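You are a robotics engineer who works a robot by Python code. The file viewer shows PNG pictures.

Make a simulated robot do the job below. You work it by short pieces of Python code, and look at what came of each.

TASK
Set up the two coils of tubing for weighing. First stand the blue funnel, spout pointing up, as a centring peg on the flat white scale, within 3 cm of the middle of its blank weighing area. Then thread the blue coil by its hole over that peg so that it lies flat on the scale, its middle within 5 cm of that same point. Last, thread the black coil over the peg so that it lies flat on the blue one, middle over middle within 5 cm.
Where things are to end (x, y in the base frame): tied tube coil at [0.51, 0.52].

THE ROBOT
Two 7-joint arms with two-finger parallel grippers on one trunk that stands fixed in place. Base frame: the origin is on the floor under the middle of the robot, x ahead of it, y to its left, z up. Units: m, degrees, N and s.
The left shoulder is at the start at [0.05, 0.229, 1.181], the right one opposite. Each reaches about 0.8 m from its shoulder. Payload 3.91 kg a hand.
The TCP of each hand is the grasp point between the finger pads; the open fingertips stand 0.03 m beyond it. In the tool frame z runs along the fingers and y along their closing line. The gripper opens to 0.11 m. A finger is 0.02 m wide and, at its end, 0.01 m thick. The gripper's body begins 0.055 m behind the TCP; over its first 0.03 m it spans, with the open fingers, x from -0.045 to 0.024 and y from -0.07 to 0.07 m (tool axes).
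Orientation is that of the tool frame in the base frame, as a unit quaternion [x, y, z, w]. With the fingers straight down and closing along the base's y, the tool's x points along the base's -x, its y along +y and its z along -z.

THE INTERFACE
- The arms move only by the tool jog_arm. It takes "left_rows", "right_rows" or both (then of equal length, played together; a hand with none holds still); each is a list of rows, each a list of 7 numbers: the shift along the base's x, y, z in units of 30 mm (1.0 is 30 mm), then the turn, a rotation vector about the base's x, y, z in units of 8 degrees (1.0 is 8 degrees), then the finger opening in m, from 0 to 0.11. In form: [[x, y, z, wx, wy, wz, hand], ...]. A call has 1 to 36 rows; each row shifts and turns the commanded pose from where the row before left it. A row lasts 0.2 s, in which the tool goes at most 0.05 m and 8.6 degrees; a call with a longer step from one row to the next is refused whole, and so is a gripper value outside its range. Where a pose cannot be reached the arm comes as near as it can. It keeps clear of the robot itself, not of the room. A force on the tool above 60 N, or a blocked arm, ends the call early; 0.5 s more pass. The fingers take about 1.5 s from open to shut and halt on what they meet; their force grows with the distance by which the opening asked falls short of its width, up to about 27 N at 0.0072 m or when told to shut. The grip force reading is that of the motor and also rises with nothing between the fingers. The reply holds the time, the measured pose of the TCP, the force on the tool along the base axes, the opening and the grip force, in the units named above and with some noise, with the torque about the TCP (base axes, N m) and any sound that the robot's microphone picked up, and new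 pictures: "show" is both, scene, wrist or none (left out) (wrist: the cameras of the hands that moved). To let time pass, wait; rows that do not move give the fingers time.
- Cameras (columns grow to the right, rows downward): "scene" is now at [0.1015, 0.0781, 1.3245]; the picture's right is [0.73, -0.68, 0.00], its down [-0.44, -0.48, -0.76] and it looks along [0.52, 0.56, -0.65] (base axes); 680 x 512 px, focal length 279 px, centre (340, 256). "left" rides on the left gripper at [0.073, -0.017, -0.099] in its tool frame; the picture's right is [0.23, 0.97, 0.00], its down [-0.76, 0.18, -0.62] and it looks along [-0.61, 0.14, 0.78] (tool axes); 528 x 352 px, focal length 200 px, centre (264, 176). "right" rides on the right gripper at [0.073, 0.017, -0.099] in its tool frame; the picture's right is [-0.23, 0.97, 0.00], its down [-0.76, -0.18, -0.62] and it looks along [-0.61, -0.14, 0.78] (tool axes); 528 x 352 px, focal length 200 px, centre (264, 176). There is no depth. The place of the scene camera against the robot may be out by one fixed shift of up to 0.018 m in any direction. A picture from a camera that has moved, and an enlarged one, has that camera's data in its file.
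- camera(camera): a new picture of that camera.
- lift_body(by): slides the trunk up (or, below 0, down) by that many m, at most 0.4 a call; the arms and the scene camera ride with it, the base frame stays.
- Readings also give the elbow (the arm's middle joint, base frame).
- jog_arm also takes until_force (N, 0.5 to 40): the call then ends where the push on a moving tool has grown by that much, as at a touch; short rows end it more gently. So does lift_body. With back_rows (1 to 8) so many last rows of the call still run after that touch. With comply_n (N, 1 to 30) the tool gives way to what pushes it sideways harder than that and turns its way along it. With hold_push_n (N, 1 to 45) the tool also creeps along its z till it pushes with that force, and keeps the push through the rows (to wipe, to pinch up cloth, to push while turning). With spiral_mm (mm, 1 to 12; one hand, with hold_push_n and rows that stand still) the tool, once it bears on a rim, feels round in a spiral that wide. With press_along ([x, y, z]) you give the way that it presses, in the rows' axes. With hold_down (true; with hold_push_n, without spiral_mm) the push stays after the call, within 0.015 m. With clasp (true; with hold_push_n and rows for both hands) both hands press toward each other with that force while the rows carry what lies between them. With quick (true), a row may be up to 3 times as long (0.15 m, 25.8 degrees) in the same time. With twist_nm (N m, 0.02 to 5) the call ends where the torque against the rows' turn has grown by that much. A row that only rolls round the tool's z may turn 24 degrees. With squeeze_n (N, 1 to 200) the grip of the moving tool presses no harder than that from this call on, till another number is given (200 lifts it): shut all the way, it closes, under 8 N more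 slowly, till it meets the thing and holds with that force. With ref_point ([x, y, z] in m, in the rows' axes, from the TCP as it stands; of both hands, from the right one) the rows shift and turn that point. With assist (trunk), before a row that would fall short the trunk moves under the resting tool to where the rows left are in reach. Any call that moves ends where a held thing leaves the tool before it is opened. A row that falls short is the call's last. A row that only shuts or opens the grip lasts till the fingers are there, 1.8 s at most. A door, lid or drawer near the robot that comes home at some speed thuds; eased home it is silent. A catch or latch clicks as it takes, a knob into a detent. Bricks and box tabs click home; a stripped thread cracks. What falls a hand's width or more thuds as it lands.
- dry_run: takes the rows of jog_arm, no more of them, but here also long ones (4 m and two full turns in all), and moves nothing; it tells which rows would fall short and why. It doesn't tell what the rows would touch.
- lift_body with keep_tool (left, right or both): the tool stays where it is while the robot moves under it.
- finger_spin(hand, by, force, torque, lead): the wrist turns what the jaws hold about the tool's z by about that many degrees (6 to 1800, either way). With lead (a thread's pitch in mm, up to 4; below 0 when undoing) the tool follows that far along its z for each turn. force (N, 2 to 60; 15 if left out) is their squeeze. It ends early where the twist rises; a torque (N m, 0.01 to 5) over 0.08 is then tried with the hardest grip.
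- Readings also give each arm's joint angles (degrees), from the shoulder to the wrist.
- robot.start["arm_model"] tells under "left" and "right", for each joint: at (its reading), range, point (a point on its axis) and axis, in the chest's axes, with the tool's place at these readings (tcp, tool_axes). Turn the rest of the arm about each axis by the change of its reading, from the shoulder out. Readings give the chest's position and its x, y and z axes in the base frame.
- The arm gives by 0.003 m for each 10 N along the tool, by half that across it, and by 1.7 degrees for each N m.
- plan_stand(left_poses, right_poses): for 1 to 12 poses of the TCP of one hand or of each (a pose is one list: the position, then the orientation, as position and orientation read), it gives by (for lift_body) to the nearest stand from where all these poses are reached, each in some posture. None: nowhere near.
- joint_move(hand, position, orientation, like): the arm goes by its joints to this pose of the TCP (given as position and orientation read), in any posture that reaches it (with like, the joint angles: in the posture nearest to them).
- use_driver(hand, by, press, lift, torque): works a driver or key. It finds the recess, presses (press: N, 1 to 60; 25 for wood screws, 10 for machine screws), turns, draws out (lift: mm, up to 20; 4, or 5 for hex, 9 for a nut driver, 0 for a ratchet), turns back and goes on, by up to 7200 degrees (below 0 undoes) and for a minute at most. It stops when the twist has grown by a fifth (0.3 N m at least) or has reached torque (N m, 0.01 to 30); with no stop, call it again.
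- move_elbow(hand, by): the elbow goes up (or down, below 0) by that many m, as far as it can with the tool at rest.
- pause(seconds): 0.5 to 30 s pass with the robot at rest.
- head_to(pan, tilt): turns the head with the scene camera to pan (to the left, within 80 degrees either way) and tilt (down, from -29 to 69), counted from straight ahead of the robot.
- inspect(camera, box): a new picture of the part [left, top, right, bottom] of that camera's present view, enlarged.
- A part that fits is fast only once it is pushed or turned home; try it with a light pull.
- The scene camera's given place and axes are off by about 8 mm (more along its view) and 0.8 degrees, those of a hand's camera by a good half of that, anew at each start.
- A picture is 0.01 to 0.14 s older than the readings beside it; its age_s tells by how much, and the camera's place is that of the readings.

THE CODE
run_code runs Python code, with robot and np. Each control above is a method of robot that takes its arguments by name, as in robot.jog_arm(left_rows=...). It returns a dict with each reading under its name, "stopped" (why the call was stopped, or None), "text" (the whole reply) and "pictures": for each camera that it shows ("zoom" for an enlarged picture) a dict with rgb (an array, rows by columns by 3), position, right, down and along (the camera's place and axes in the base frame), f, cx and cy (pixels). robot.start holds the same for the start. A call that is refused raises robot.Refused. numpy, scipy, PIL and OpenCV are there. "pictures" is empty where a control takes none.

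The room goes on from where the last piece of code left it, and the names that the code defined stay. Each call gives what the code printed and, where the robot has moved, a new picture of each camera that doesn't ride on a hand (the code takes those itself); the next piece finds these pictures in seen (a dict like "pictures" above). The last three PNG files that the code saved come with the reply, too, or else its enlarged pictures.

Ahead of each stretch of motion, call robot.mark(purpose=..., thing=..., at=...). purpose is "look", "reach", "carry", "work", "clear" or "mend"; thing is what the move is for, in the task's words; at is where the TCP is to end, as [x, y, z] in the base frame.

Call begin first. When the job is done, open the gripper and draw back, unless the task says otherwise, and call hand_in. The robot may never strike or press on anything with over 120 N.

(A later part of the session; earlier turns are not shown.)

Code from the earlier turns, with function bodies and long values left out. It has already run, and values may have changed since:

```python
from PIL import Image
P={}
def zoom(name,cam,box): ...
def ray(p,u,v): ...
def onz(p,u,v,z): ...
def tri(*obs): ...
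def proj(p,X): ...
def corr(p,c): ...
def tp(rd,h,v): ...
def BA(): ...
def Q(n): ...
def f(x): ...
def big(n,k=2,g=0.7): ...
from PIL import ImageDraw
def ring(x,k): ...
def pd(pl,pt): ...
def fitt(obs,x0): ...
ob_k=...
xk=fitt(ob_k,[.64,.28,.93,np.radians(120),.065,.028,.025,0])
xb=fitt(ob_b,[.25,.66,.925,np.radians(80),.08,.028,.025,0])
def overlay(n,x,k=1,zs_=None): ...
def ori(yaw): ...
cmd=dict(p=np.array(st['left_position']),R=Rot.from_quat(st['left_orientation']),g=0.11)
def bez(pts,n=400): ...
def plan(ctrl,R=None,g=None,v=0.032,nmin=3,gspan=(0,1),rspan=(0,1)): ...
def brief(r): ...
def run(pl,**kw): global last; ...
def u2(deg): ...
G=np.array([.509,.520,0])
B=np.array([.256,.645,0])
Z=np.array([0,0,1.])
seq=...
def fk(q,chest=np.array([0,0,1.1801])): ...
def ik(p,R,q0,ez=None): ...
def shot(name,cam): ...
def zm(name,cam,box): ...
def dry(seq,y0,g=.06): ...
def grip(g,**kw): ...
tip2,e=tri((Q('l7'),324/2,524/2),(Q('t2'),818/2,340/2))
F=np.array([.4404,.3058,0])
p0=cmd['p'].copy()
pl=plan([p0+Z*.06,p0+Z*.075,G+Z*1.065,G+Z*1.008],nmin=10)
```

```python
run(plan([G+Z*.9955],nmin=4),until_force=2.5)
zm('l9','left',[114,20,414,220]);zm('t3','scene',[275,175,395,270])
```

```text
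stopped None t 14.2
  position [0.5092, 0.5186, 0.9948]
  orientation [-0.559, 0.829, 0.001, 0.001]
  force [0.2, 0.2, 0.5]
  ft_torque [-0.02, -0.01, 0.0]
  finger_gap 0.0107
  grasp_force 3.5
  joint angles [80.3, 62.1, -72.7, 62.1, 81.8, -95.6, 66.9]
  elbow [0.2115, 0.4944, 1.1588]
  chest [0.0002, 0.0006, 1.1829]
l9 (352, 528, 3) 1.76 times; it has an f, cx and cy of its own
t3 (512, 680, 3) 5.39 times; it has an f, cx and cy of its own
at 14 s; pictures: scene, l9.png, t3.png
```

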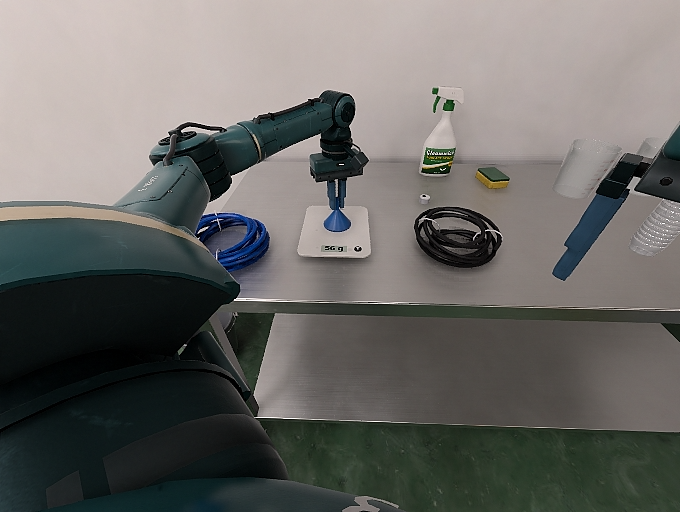

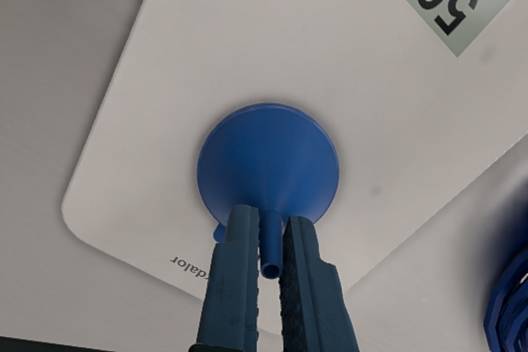

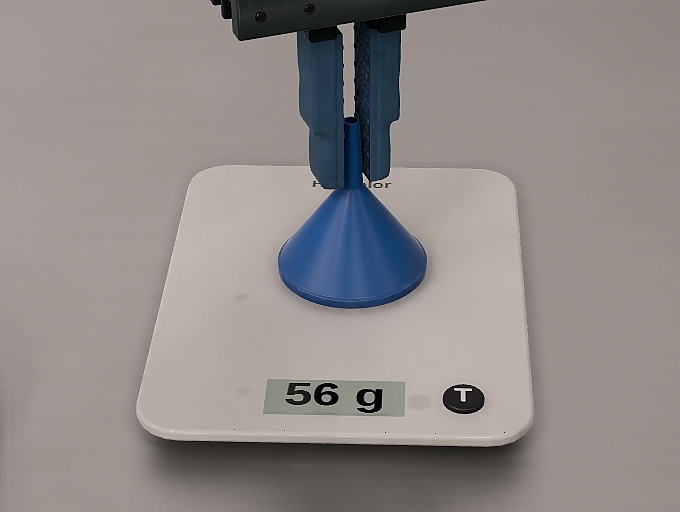

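```python
Bg=B+.082*u2(-22)
robot.mark(purpose='clear',thing='blue funnel',at=[.509,.520,.995])
grip(.04)
p0=cmd['p'].copy()
pl=plan([p0+Z*.07,p0+Z*.085,Bg+Z*1.075,Bg+Z*1.02],g=.09,nmin=10,gspan=(0,.8))
print(pl[2]); print(robot.dry_run(left_rows=pl[0])['text'])
robot.mark(purpose='reach',thing='blue coil',at=[float(Bg[0]),float(Bg[1]),.938])
run(pl)
shot('l10','left');zm('t3','scene',[165,170,385,290])
overlay('l10',xb,2).save('a.png')
```

```text
stopped None t 15.0
  position [0.5094, 0.5198, 0.9948]
  orientation [-0.559, 0.829, 0.001, 0.001]
  force [0.0, 0.5, -0.4]
  ft_torque [0.0, 0.02, 0.0]
  finger_gap 0.04
  grasp_force 0.0
  joint angles [80.1, 62.1, -72.7, 62.2, 81.8, -95.4, 66.9]
  elbow [0.2115, 0.4944, 1.1588]
  chest [0.0002, 0.0006, 1.1829]
[[0.509  0.52   0.9955]
 [0.509  0.52   1.0029]
 [0.5081 0.5205 1.0231]
 [0.4976 0.5261 1.0498]
 [0.4688 0.5414 1.0641]
 [0.4342 0.5599 1.0667]
 [0.3996 0.5783 1.0631]
 [0.3686 0.5948 1.0548]
 [0.3449 0.6074 1.0422]
 [0.3332 0.6136 1.0273]
 [0.332  0.6143 1.02  ]]
every row is in reach
stopped None t 17.4
  position [0.3317, 0.6146, 1.0187]
  orientation [-0.559, 0.829, 0.0, 0.002]
  force [0.1, -0.2, -0.6]
  ft_torque [0.0, 0.02, 0.01]
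  finger_gap 0.0899
  grasp_force 0.1
  joint angles [75.0, 95.6, -71.7, 84.7, 91.0, -93.3, 57.3]
  elbow [0.0416, 0.5387, 1.1898]
  chest [0.0002, 0.0006, 1.1829]
t3 (512, 680, 3) 3.09 times; it has an f, cx and cy of its own
at 17 s; pictures: scene, t3.png, a.png
```

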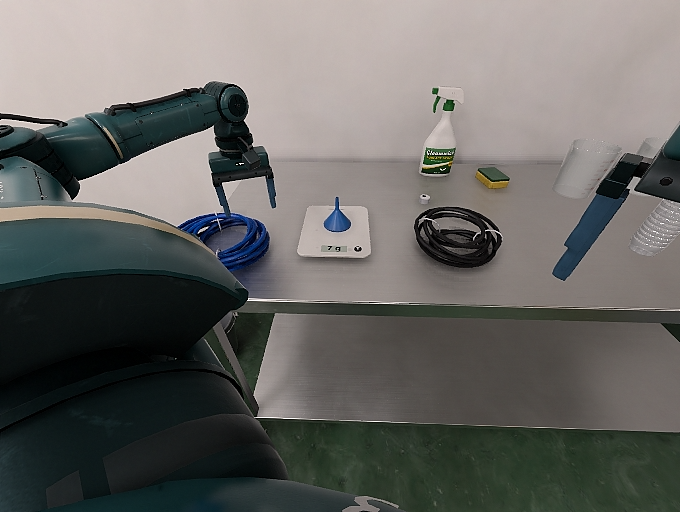

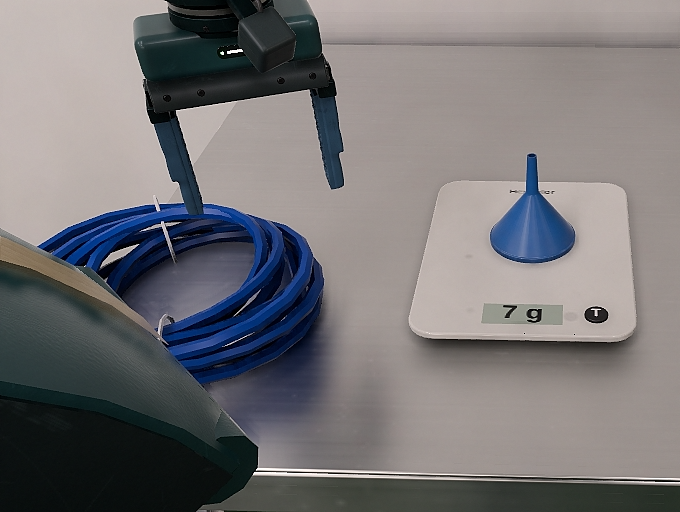

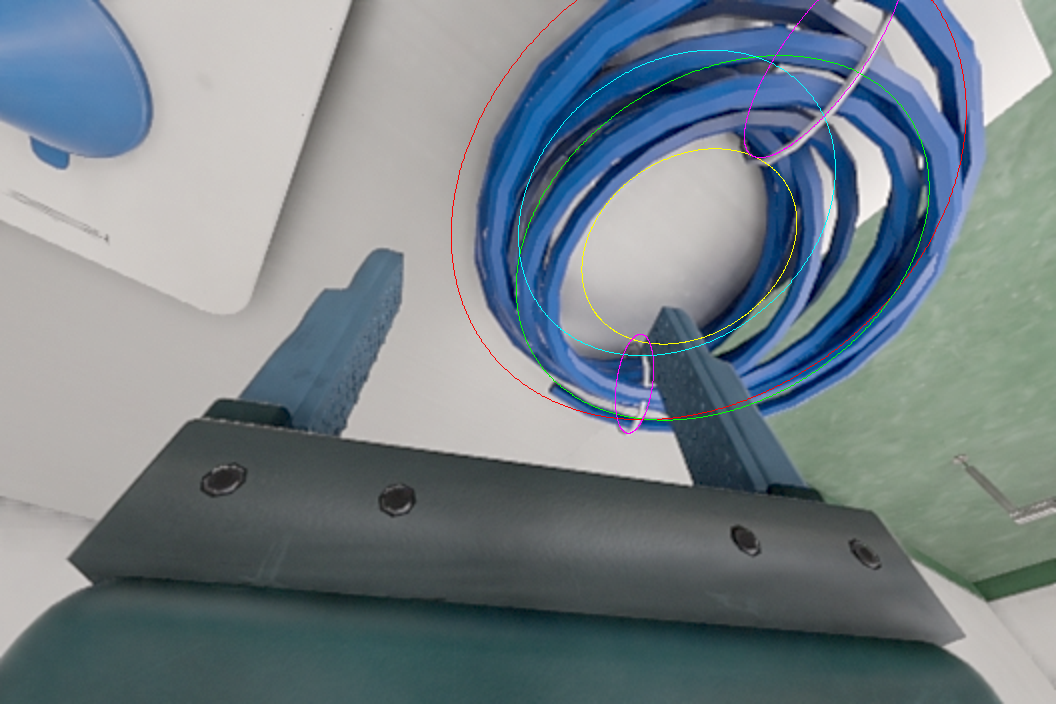

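```python
import cv2
def ortho(n,c,z,yaw,half=.15,px=800,g=.65):
    ex=u2(yaw-90);ey=u2(yaw)  # picture right = tool -y, picture up = tool -x
    s=np.linspace(-half,half,px);U,V=np.meshgrid(s,-s)
    W=np.array([c[0],c[1],z])+U[...,None]*ex+V[...,None]*ey
    uv=proj(Q(n),W).astype('float32')
    im=cv2.remap((255*(P[n]['rgb']/255.)**g).astype('uint8'),uv[...,0]-.5,uv[...,1]-.5,cv2.INTER_CUBIC)
    I=Image.fromarray(im);d=ImageDraw.Draw(I)
    for t in np.arange(-.14,.141,.02):
        k=(t+half)/2/half*px
        d.line([(k,px/2-5),(k,px/2+5)],fill='red');d.line([(px/2-5,k),(px/2+5,k)],fill='red');d.text((k-8,px/2+6),'%d'%round(t*1000),fill='yellow')
    d.line([(0,px/2),(px,px/2)],fill='red');d.line([(px/2,0),(px/2,px)],fill='red')
    return I
ortho('l10',B,.93,68).save('a.png');ortho('l2',B,.93,68).save('b.png');ortho('s2',B,.93,68).save('c.png')
print(onz(Q('t3'),532,156,.9755+.017))
```

```text
[0.5099 0.519  0.9925]
at 17 s; pictures: a.png, b.png, c.png
```

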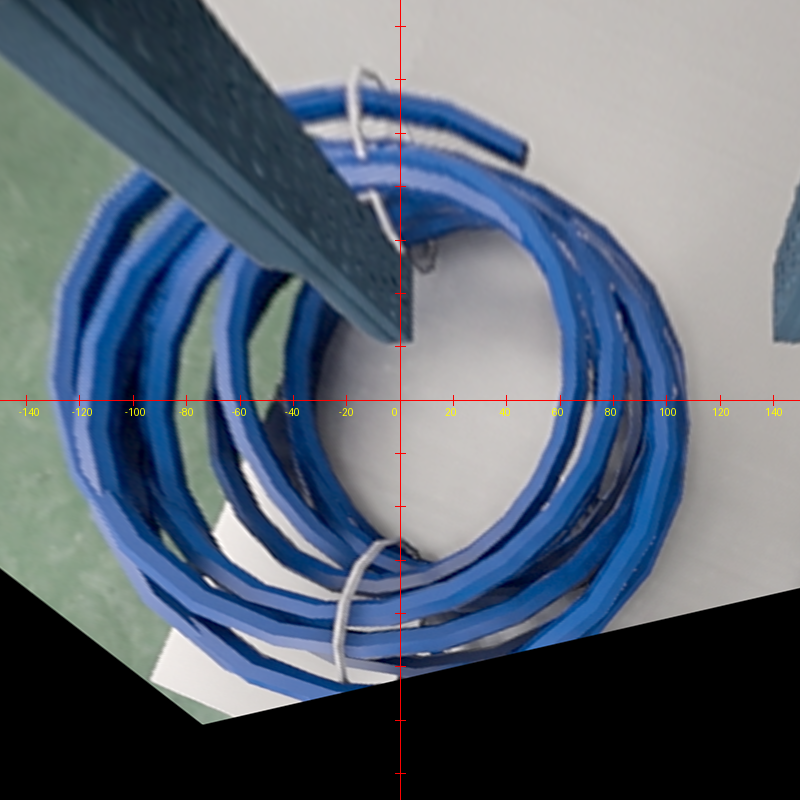

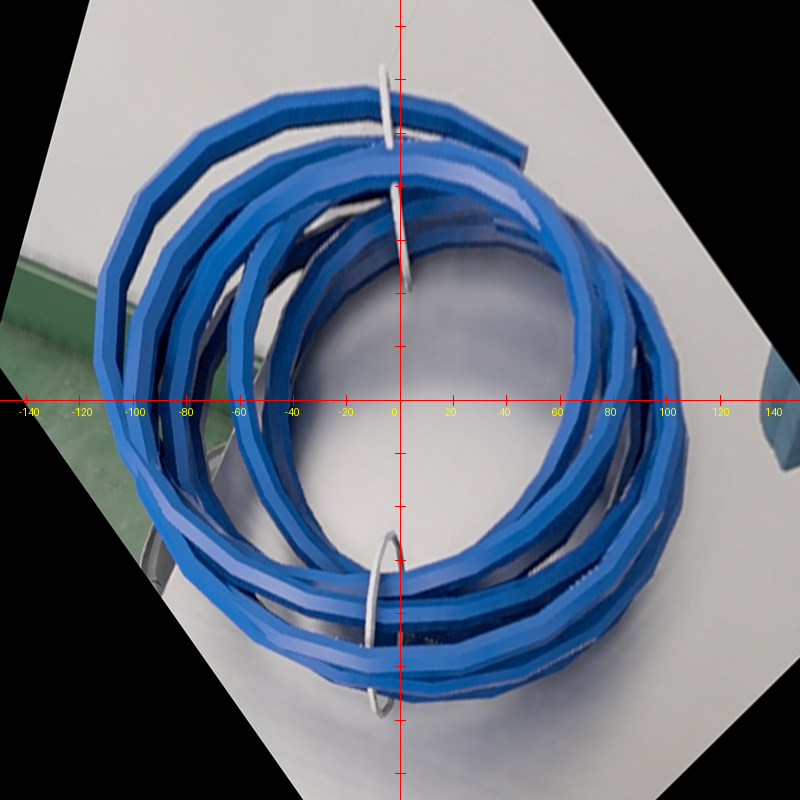

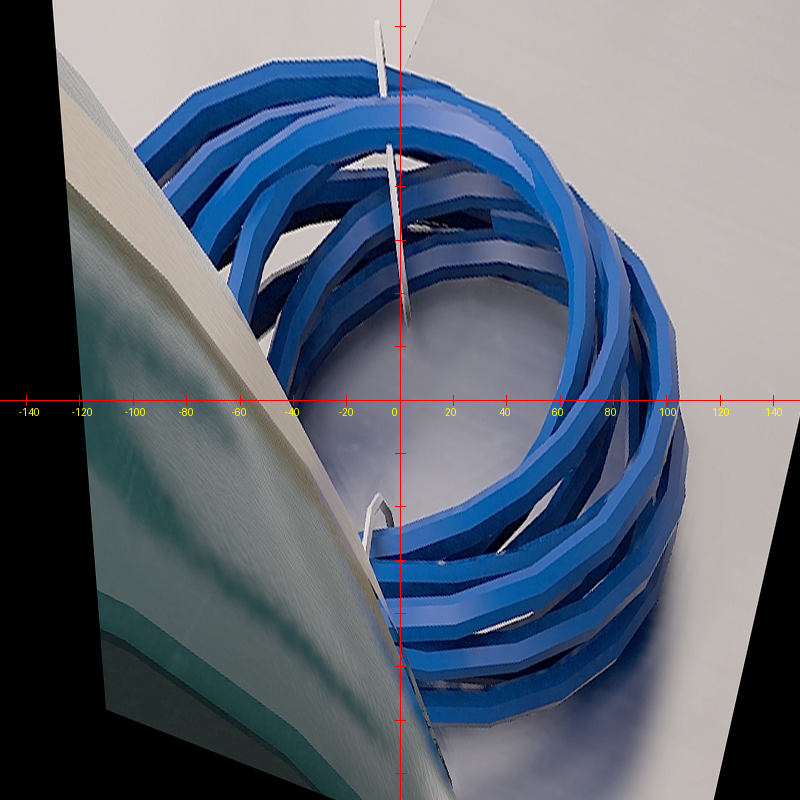

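```python
Bg=B+.085*u2(-22)
print(dry([(Bg+Z*.938,68)]+seq[7:],68))
robot.mark(purpose='reach',thing='blue coil',at=[float(Bg[0]),float(Bg[1]),.938])
run(plan([Bg+Z*.99,Bg+Z*.938],g=.08,nmin=5))
shot('l11','left');zm('t3','scene',[165,170,325,290])
ortho('l11',B,.93,68).save('a.png')
```

```text
every row is in reach
stopped None t 18.9
  position [0.3345, 0.6132, 0.9384]
  orientation [-0.559, 0.829, 0.001, 0.001]
  force [-0.1, 0.9, -0.6]
  ft_torque [0.02, 0.0, -0.01]
  finger_gap 0.0809
  grasp_force 0.0
  joint angles [67.6, 94.2, -79.2, 84.0, 92.8, -78.6, 57.6]
  elbow [0.0485, 0.5382, 1.1826]
  chest [0.0002, 0.0006, 1.1829]
t3 (512, 680, 3) 4.25 times; it has an f, cx and cy of its own
at 19 s; pictures: scene, t3.png, a.png
```

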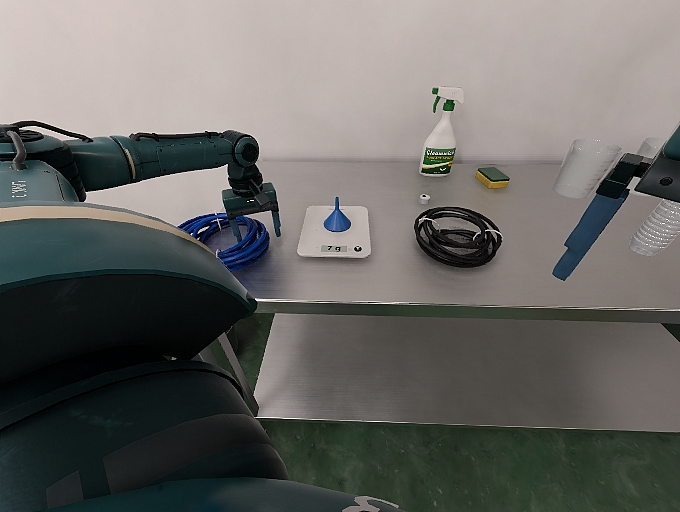

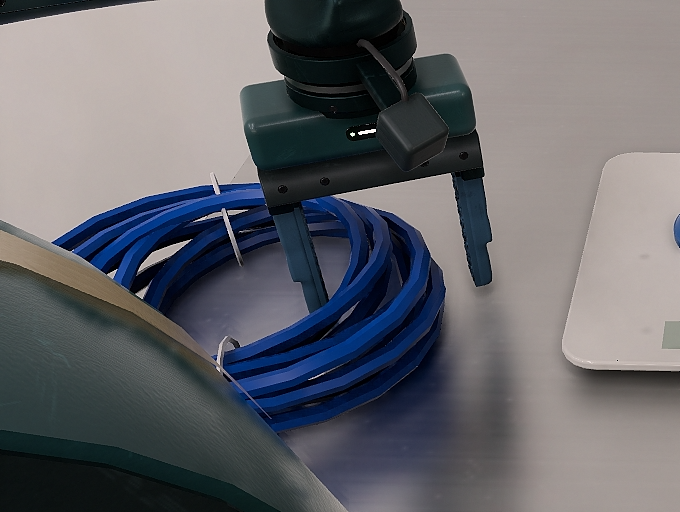

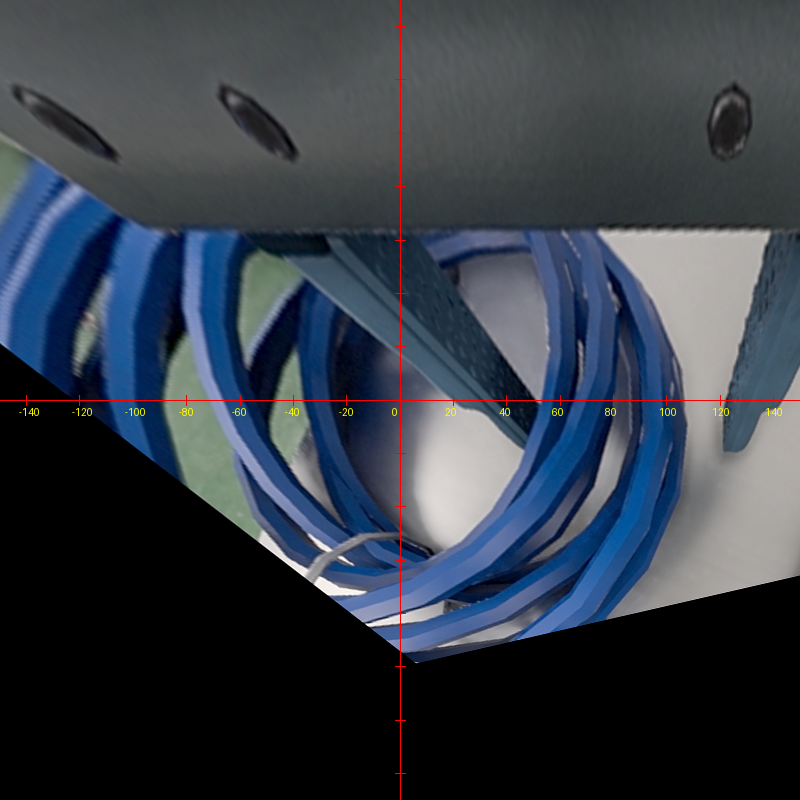

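```python
grip(0,squeeze_n=200)
shot('l12','left');zm('t3','scene',[165,170,325,290]);big('l12',2,.8).save('a.png')
```

```text
stopped None t 20.0
  position [0.3344, 0.6135, 0.9384]
  orientation [-0.559, 0.829, 0.0, 0.002]
  force [0.7, 0.2, 0.2]
  ft_torque [0.05, 0.02, -0.01]
  finger_gap 0.0605
  grasp_force 26.8
  joint angles [67.6, 94.2, -79.2, 84.0, 92.8, -78.5, 57.5]
  elbow [0.0481, 0.5393, 1.1851]
  chest [0.0002, 0.0006, 1.1829]
t3 (512, 680, 3) 4.25 times; it has an f, cx and cy of its own
at 20 s; pictures: scene, t3.png, a.png
```

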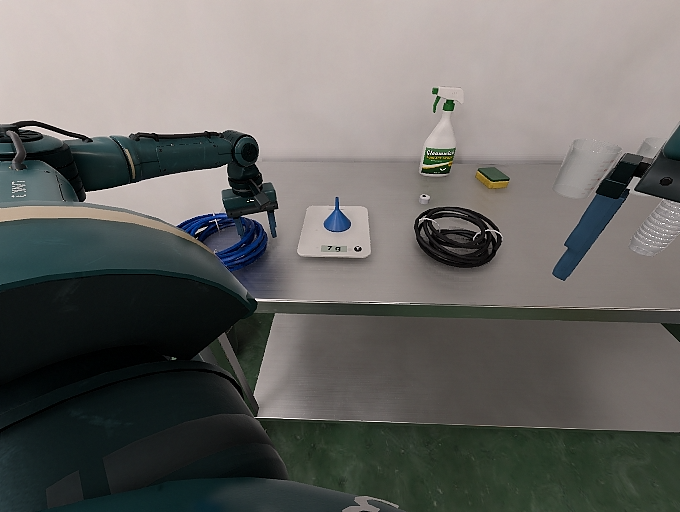

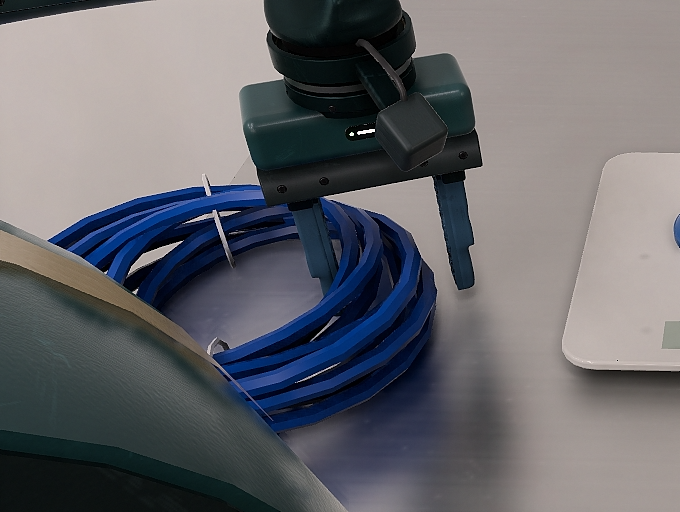

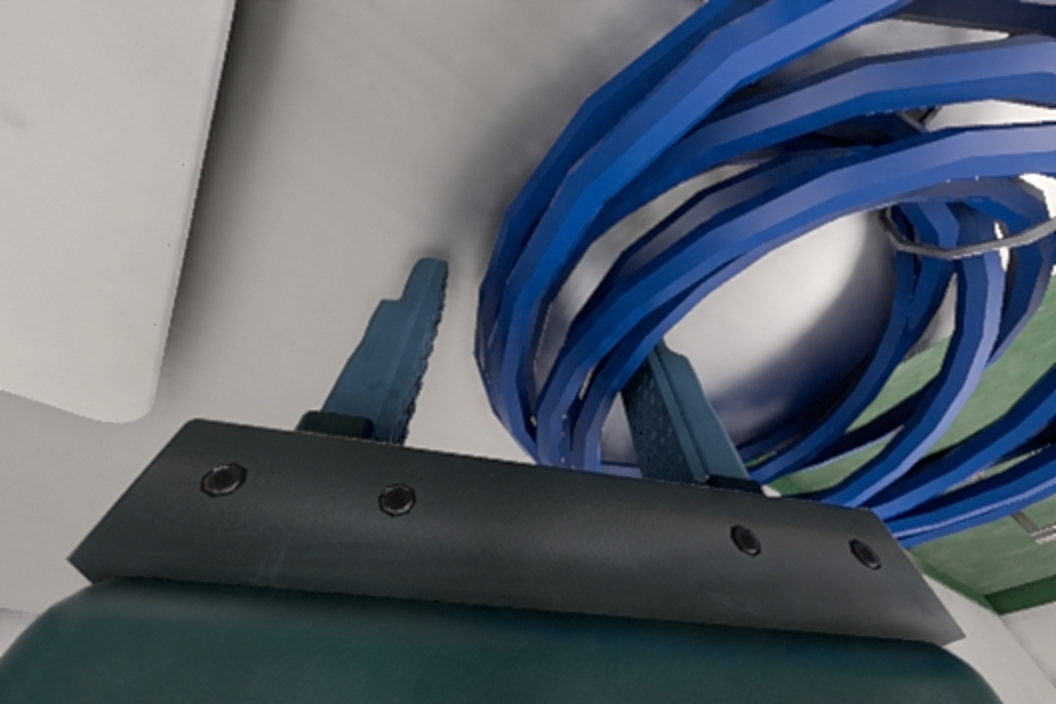

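```python
Fp=np.array([.5095,.5195,0])
Bp=Fp+.086*u2(-22)+.003*u2(68)
robot.mark(purpose='carry',thing='blue coil',at=[float(Bp[0]),float(Bp[1]),.955])
p0=cmd['p'].copy();dirn=(Bp-Bg)/np.linalg.norm(Bp-Bg)
pl=plan([p0+Z*.06,Bg+Z*1.055,Bg+dirn*.07+Z*1.065],nmin=7);print(pl[2])
run(pl)
shot('l13','left');zm('t3','scene',[175,120,385,280]);big('l13',2,.8).save('a.png')
```

```text
[[0.3348 0.6132 0.938 ]
 [0.3348 0.6132 0.947 ]
 [0.3352 0.613  0.9704]
 [0.3382 0.6115 1.0021]
 [0.3491 0.6063 1.0344]
 [0.3701 0.5962 1.0556]
 [0.3899 0.5866 1.0634]
 [0.3979 0.5828 1.065 ]]
stopped None t 21.8
  position [0.3988, 0.5817, 1.066]
  orientation [-0.559, 0.829, -0.001, 0.002]
  force [0.3, -0.2, -2.0]
  ft_torque [-0.05, -0.14, 0.01]
  finger_gap 0.0605
  grasp_force 26.2
  joint angles [85.6, 82.5, -71.0, 77.6, 86.2, -103.8, 62.5]
  elbow [0.1091, 0.5363, 1.1826]
  chest [-0.0, 0.0001, 1.1812]
t3 (512, 680, 3) 3.20 times; it has an f, cx and cy of its own
at 22 s; pictures: scene, t3.png, a.png
```

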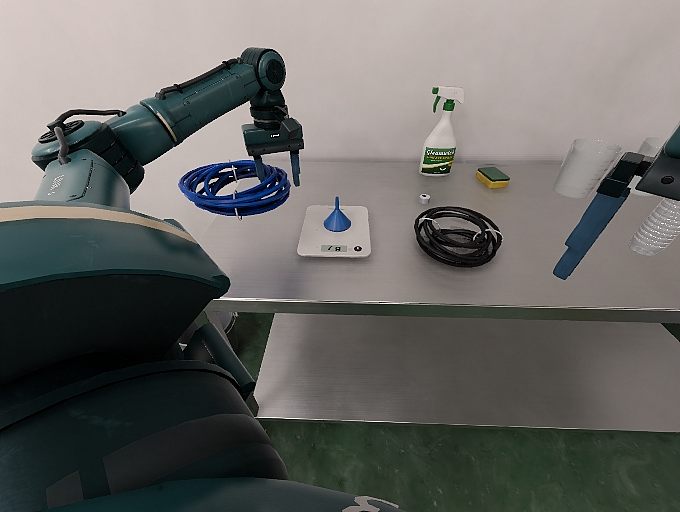

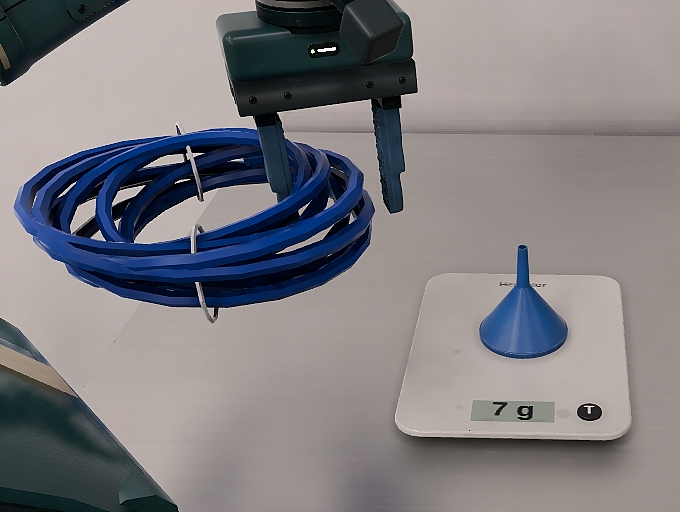

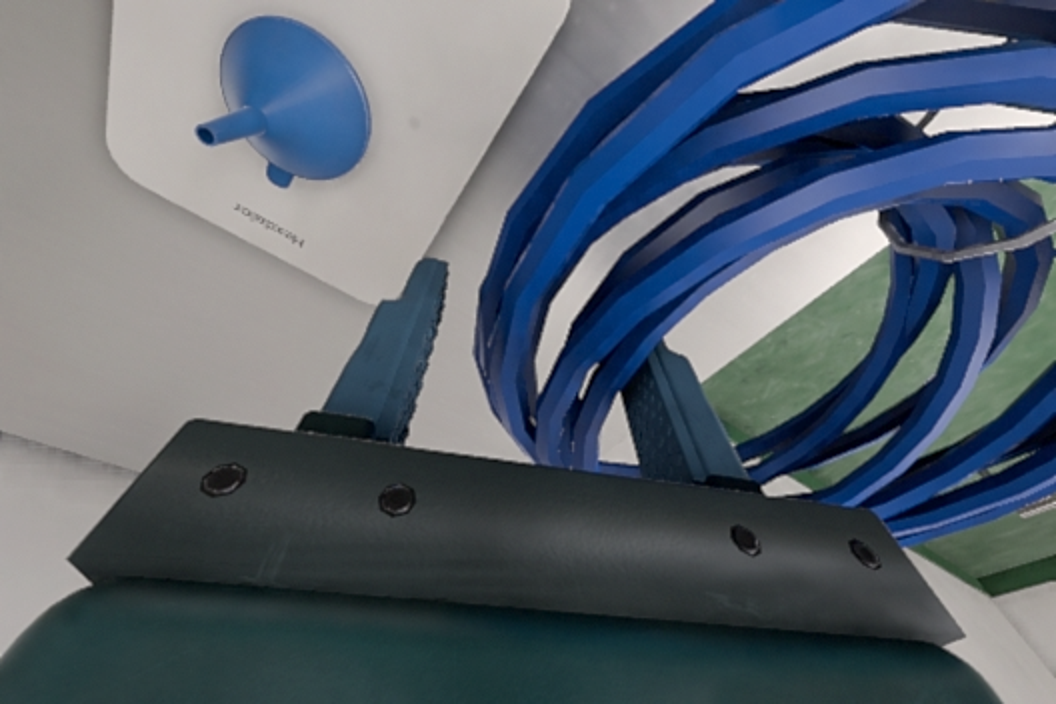

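```python
pl=plan([Bp+Z*1.07,Bp+Z*1.065,Bp+Z*1.035],nmin=8);print(pl[2])
run(pl)
shot('l14','left');zm('t3','scene',[265,130,425,270]);big('l14',2,.8).save('a.png')
ortho('l14',Fp,1.027,68).save('b.png')
print(proj(Q('l14'),Fp+Z*.9925)*2)
```

```text
[[0.3979 0.5828 1.065 ]
 [0.4068 0.5785 1.0652]
 [0.4305 0.5671 1.0658]
 [0.464  0.551  1.0664]
 [0.5023 0.5325 1.0667]
 [0.5406 0.514  1.0658]
 [0.5738 0.498  1.0614]
 [0.59   0.4902 1.0449]
 [0.5904 0.4901 1.035 ]]
stopped None t 24.0
  position [0.5923, 0.4906, 1.0355]
  orientation [-0.559, 0.829, -0.001, -0.001]
  force [-1.1, 0.1, -1.5]
  ft_torque [-0.04, -0.15, -0.02]
  finger_gap 0.0605
  grasp_force 26.2
  joint angles [89.9, 38.2, -70.7, 26.8, 72.8, -98.6, 55.1]
  elbow [0.305, 0.405, 1.1869]
  chest [0.0001, 0.0, 1.1812]
t3 (512, 680, 3) 3.66 times; it has an f, cx and cy of its own
[742.5134 318.3521]
at 24 s; pictures: scene, t3.png, a.png, b.png
```

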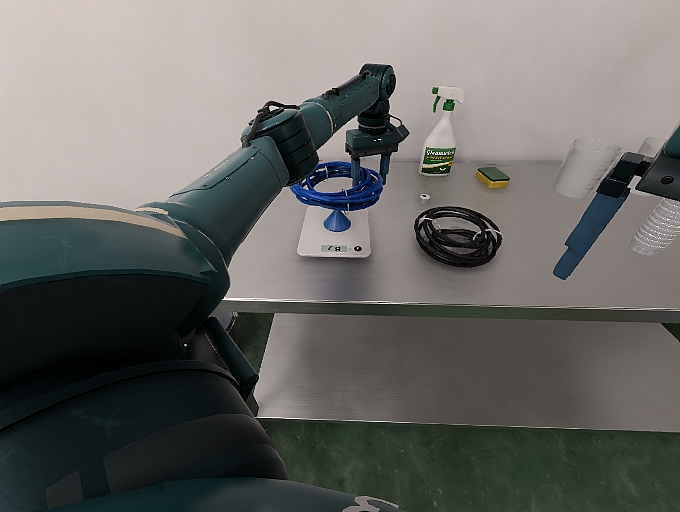

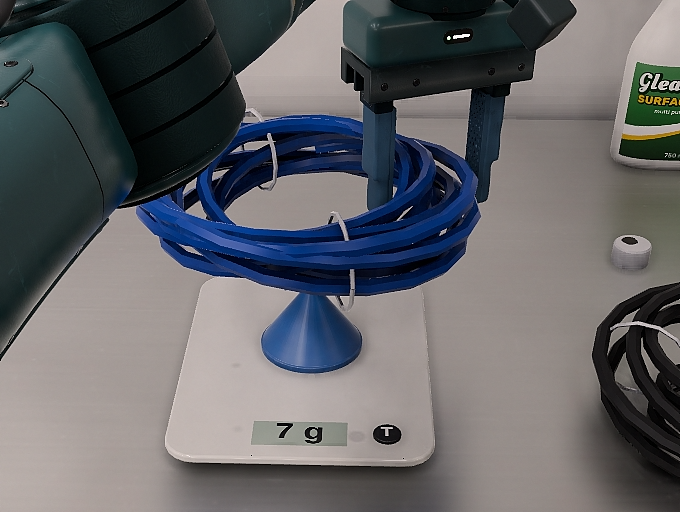

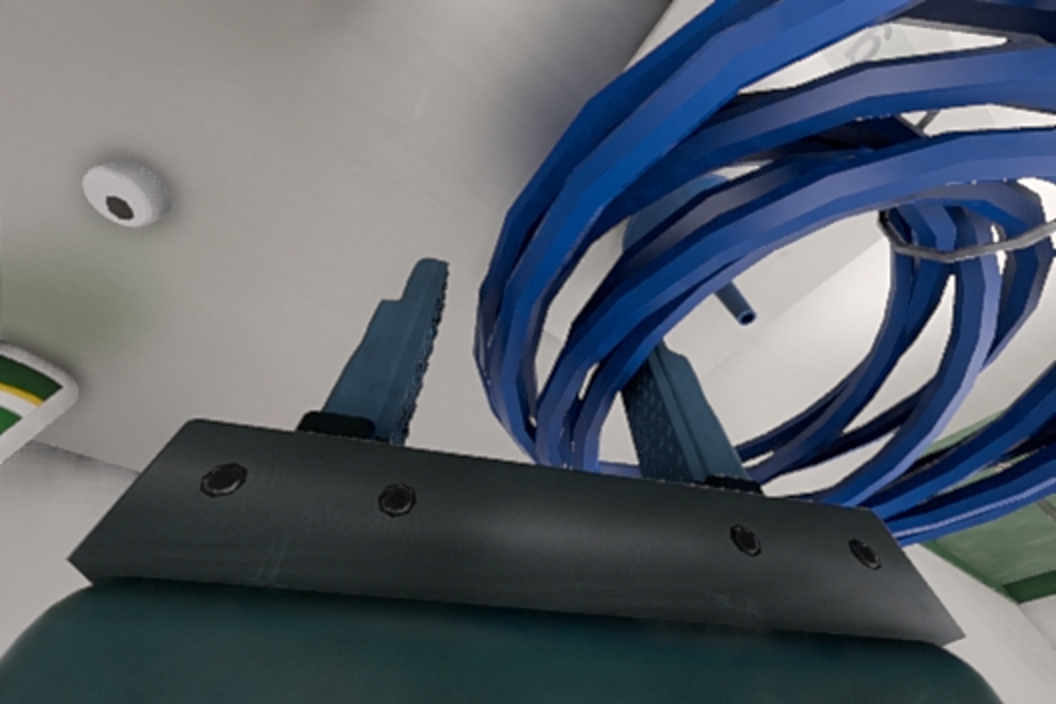

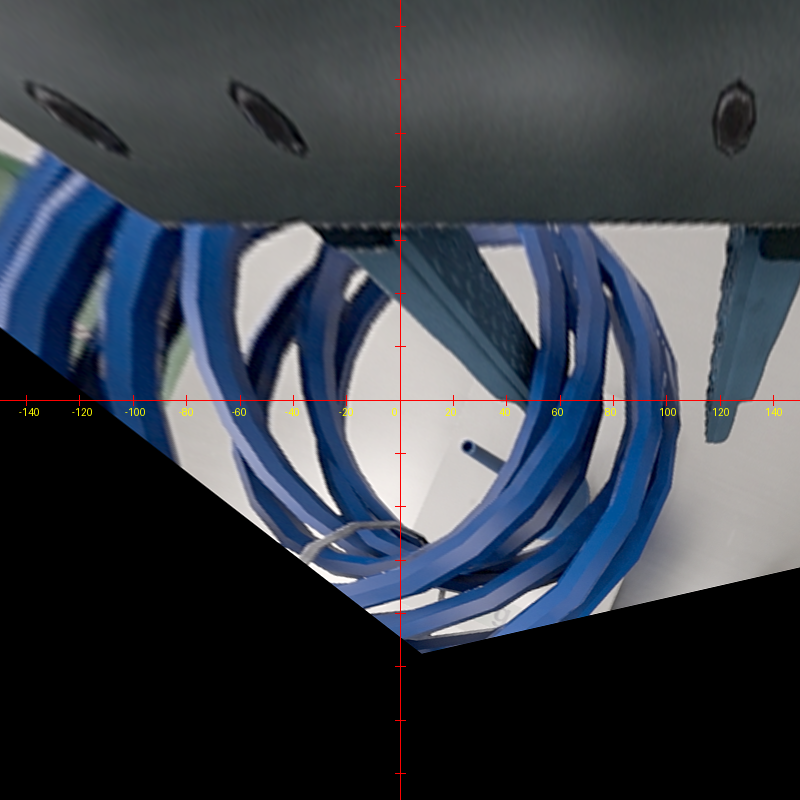

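```python
Bp2=Bp+np.array([-.001,0,0])
run(plan([Bp2+Z*.963],nmin=6))
run(plan([Bp2+Z*.9535],nmin=3),until_force=3)
shot('l14','left');zm('t3','scene',[265,150,425,270]);big('l14',2,.8).save('a.png')
print(proj(Q('l14'),Fp+Z*.9925)*2)
```

```text
stopped None t 25.7
  position [0.5908, 0.491, 0.9637]
  orientation [-0.559, 0.829, -0.002, -0.002]
  force [0.6, -0.6, -1.3]
  ft_torque [-0.04, -0.14, -0.02]
  finger_gap 0.0605
  grasp_force 27.0
  joint angles [82.9, 39.7, -74.0, 29.3, 77.5, -90.9, 56.7]
  elbow [0.2989, 0.4102, 1.1544]
  chest [-0.0003, 0.0, 1.1801]
time_s: 27.1
left_position: [0.59, 0.4885, 0.9573]
left_orientation: [-0.559, 0.829, 0.001, 0.0]
left_force: [-0.5, 0.0, 0.6]
left_ft_torque: [0.11, -0.15, 0.02]
left_finger_gap: 0.0605
left_grasp_force: 26.5
left_joint angles: [82.2, 39.4, -73.8, 28.8, 77.2, -90.0, 56.5]
left_elbow: [0.2977, 0.4112, 1.1536]
right_position: [0.3515, 0.0081, 1.1899]
right_orientation: [0.001, 1.0, 0.0, 0.0]
right_force: [-0.7, 0.4, -0.1]
right_ft_torque: [-0.01, 0.04, 0.0]
right_finger_gap: 0.11
right_grasp_force: 0.1
right_joint angles: [126.2, 14.5, -93.1, 97.4, -54.5, 91.7, -97.5]
right_elbow: [0.2968, -0.2877, 1.359]
left joints allow a turn about the tool's z of: [230.0, -110.0]
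trunk travel left (down, up): [-0.4, 0.103]
chest position: [-0.0005, -0.0001, 1.1801]
chest axes: [[1.0, 0.0, 0.0001], [0.0, 1.0, 0.0], [-0.0001, 0.0, 1.0]]
head pan, tilt: [47.3, 40.4]
stopped in row 3 (left hand): the force on the tool changed by as much as was asked; the commanded pose now lies on the row's line, as far along as the tool got
t3 (512, 680, 3) 4.25 times; it has an f, cx and cy of its own
[868.6654 494.4178]
at 27 s; pictures: scene, t3.png, a.png
```

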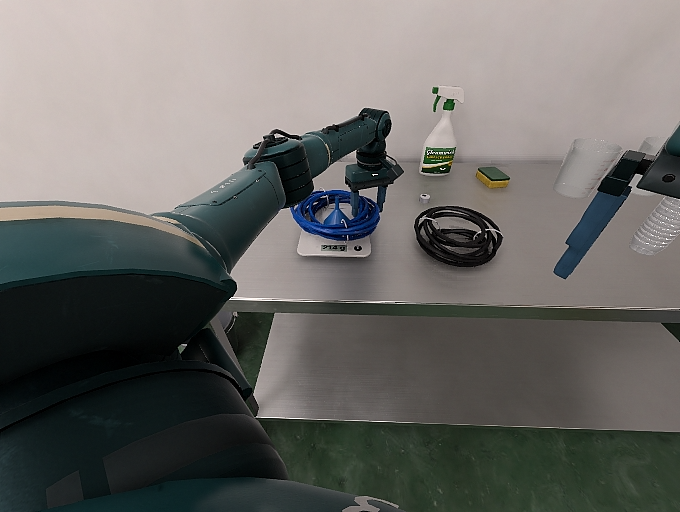

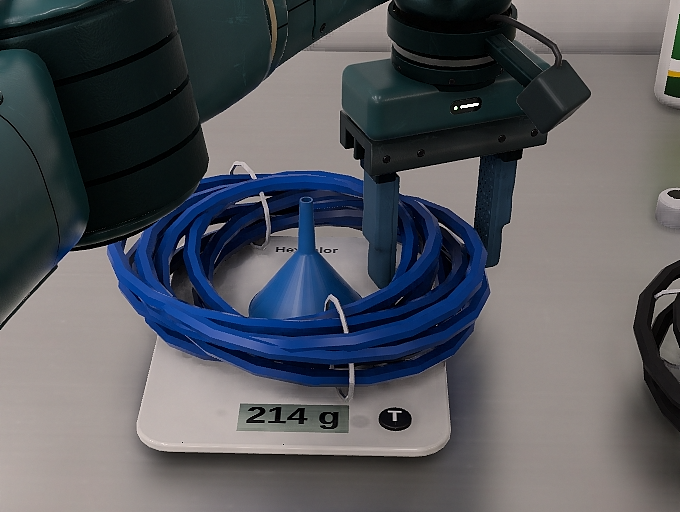

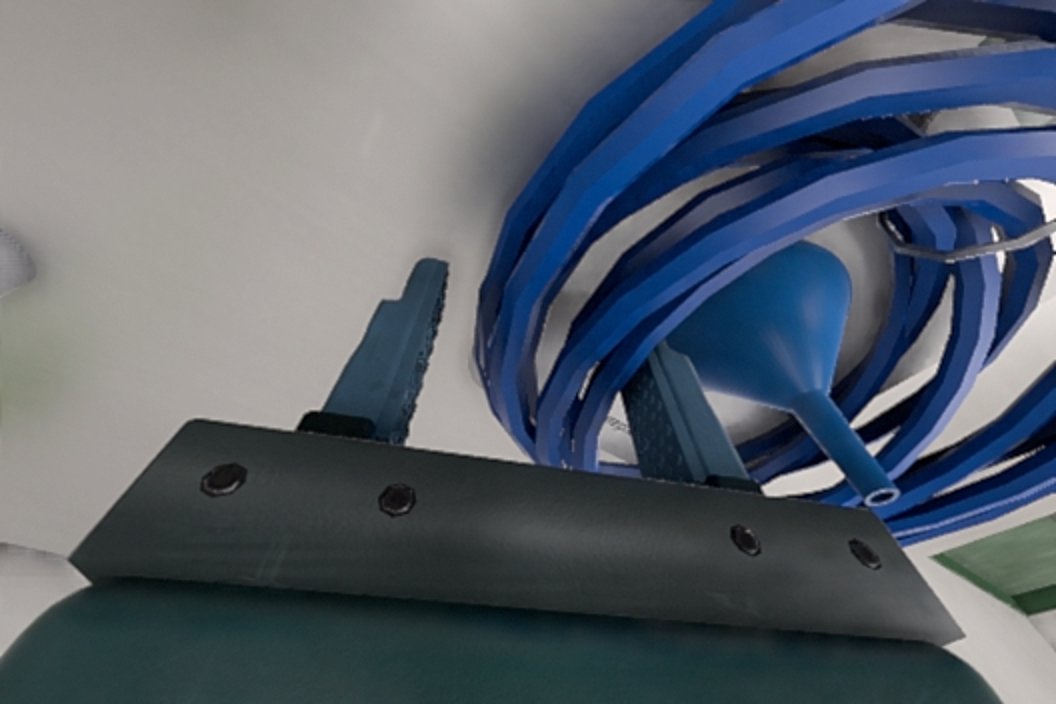

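```python
ob_k.append(('l5',0,2,[(158,425),(140,427),(113,450),(118,492),(160,550),(220,595),(310,623),(320,478),(362,508)]))
xk=fitt(ob_k,xk)
Kg=np.array([xk[0],xk[1],0])+.071*u2(158);print(Kg)
robot.mark(purpose='clear',thing='blue coil',at=[float(cmd['p'][0]),float(cmd['p'][1]),1.03])
grip(.072)
p0=cmd['p'].copy()
pl=plan([p0+Z*.06,p0+Z*.085,p0+Z*.10,p0+Z*.11,Kg+Z*1.07,Kg+Z*1.02],g=.088,nmin=11,gspan=(.45,.9))
print(pl[2]); print(robot.dry_run(left_rows=pl[0])['text'])
zm('t3','scene',[265,150,425,270])
```

```text
[0.6752 0.2776 0.9266 1.9867 0.0698 0.0307 0.0266 0.0959] [113.8287   5.4945] 4.794843566902206
[0.6094 0.3042 0.    ]
stopped None t 27.6
  position [0.5894, 0.4892, 0.9563]
  orientation [-0.559, 0.829, 0.001, 0.0]
  force [-0.6, 0.4, -0.4]
  ft_torque [0.01, -0.03, -0.03]
  finger_gap 0.0726
  grasp_force 0.1
  joint angles [82.0, 39.8, -73.8, 29.8, 77.2, -90.1, 57.1]
  elbow [0.2975, 0.4123, 1.1494]
  chest [-0.0004, -0.0001, 1.1801]
[[0.59   0.4885 0.9573]
 [0.59   0.4885 0.9639]
 [0.59   0.4885 0.9819]
 [0.59   0.4883 1.0087]
 [0.5907 0.4819 1.0409]
 [0.5941 0.4496 1.0565]
 [0.5981 0.4116 1.0586]
 [0.6019 0.3749 1.0557]
 [0.6053 0.3425 1.0492]
 [0.6079 0.3178 1.039 ]
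 [0.6092 0.3055 1.0264]
 [0.6094 0.3042 1.02  ]]
every row is in reach
t3 (512, 680, 3) 4.25 times; it has an f, cx and cy of its own
at 28 s; pictures: scene, t3.png
```

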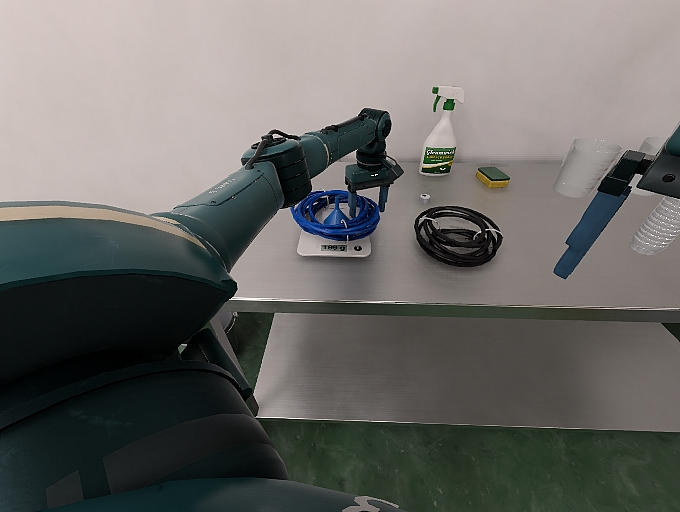

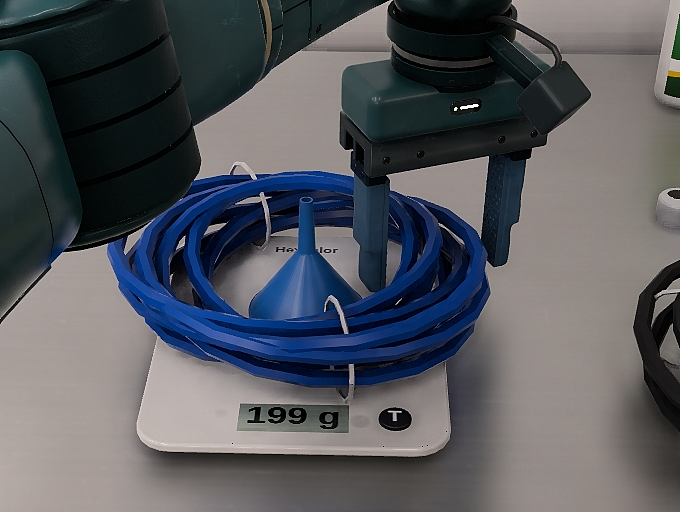

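```python
robot.mark(purpose='reach',thing='black coil',at=[float(Kg[0]),float(Kg[1]),.94])
run(pl)
K=np.array([xk[0],xk[1],0])
shot('l15','left');zm('t4','scene',[275,160,525,290])
ortho('l15',K,.927,68,g=.5).save('a.png');ortho('s3',K,.927,68,g=.5).save('b.png')
```

```text
stopped None t 30.4
  position [0.6083, 0.3049, 1.0193]
  orientation [-0.559, 0.829, 0.0, 0.002]
  force [-0.5, 0.1, -0.4]
  ft_torque [0.04, -0.03, 0.01]
  finger_gap 0.088
  grasp_force 0.1
  joint angles [84.7, 32.8, -71.2, 53.3, 76.6, -99.7, 86.7]
  elbow [0.3167, 0.3825, 1.1644]
  chest [0.0003, -0.0007, 1.1795]
t4 (512, 680, 3) 2.72 times; it has an f, cx and cy of its own
at 30 s; pictures: scene, t4.png, a.png, b.png
```

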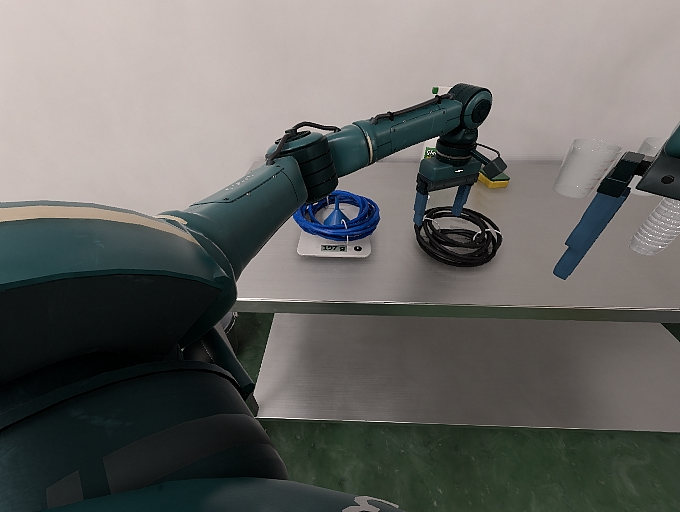

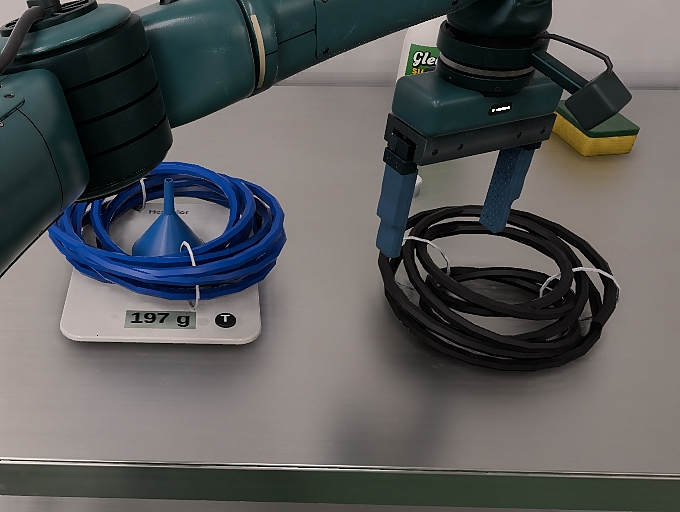

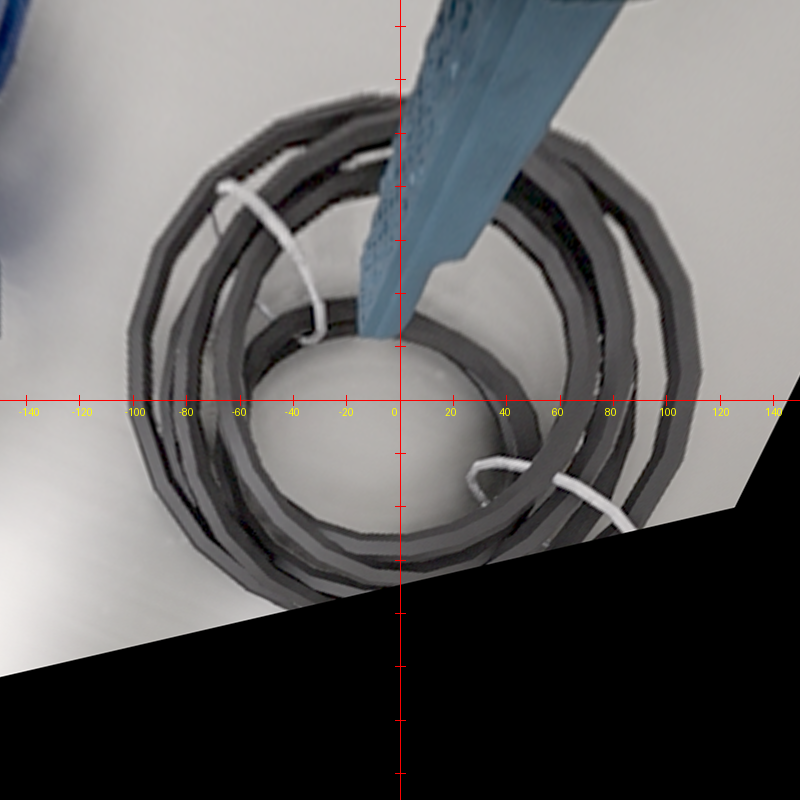

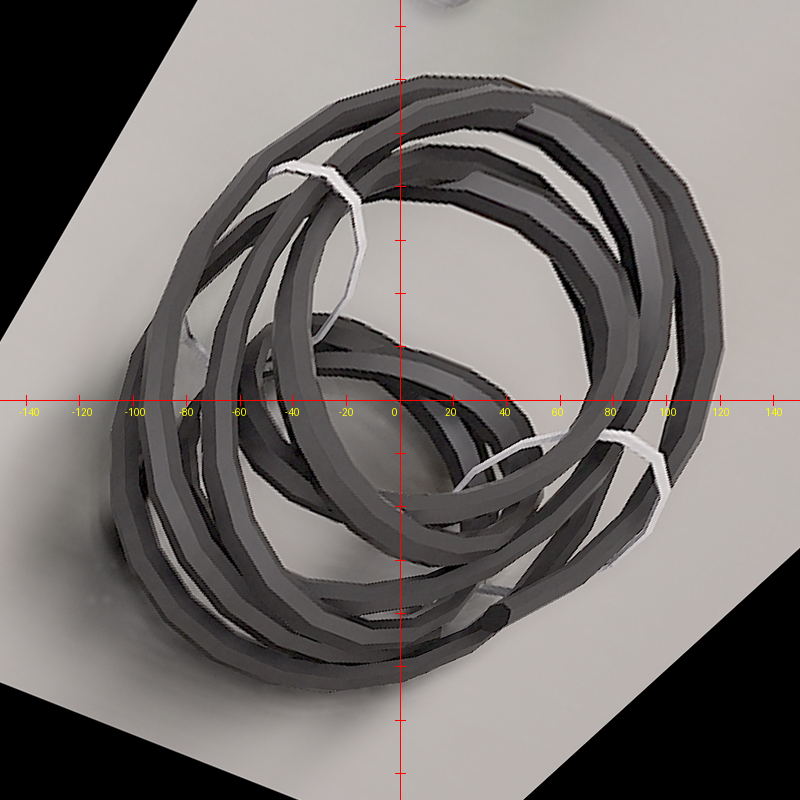

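```python
Kg=K+.073*u2(158)
run(plan([Kg+Z*.99,Kg+Z*.939],g=.084,nmin=5))
shot('l16','left');zm('t4','scene',[385,160,525,290])
ortho('l16',K,.927,68,g=.5).save('a.png')
```

```text
stopped None t 31.9
  position [0.6077, 0.3061, 0.9383]
  orientation [-0.559, 0.829, 0.0, 0.002]
  force [0.5, 0.2, -0.2]
  ft_torque [-0.01, 0.01, 0.01]
  finger_gap 0.0854
  grasp_force 0.0
  joint angles [77.7, 33.3, -74.3, 53.3, 76.4, -90.7, 86.6]
  elbow [0.316, 0.3864, 1.1292]
  chest [0.0003, -0.0007, 1.1791]
t4 (512, 680, 3) 3.94 times; it has an f, cx and cy of its own
at 32 s; pictures: scene, t4.png, a.png
```

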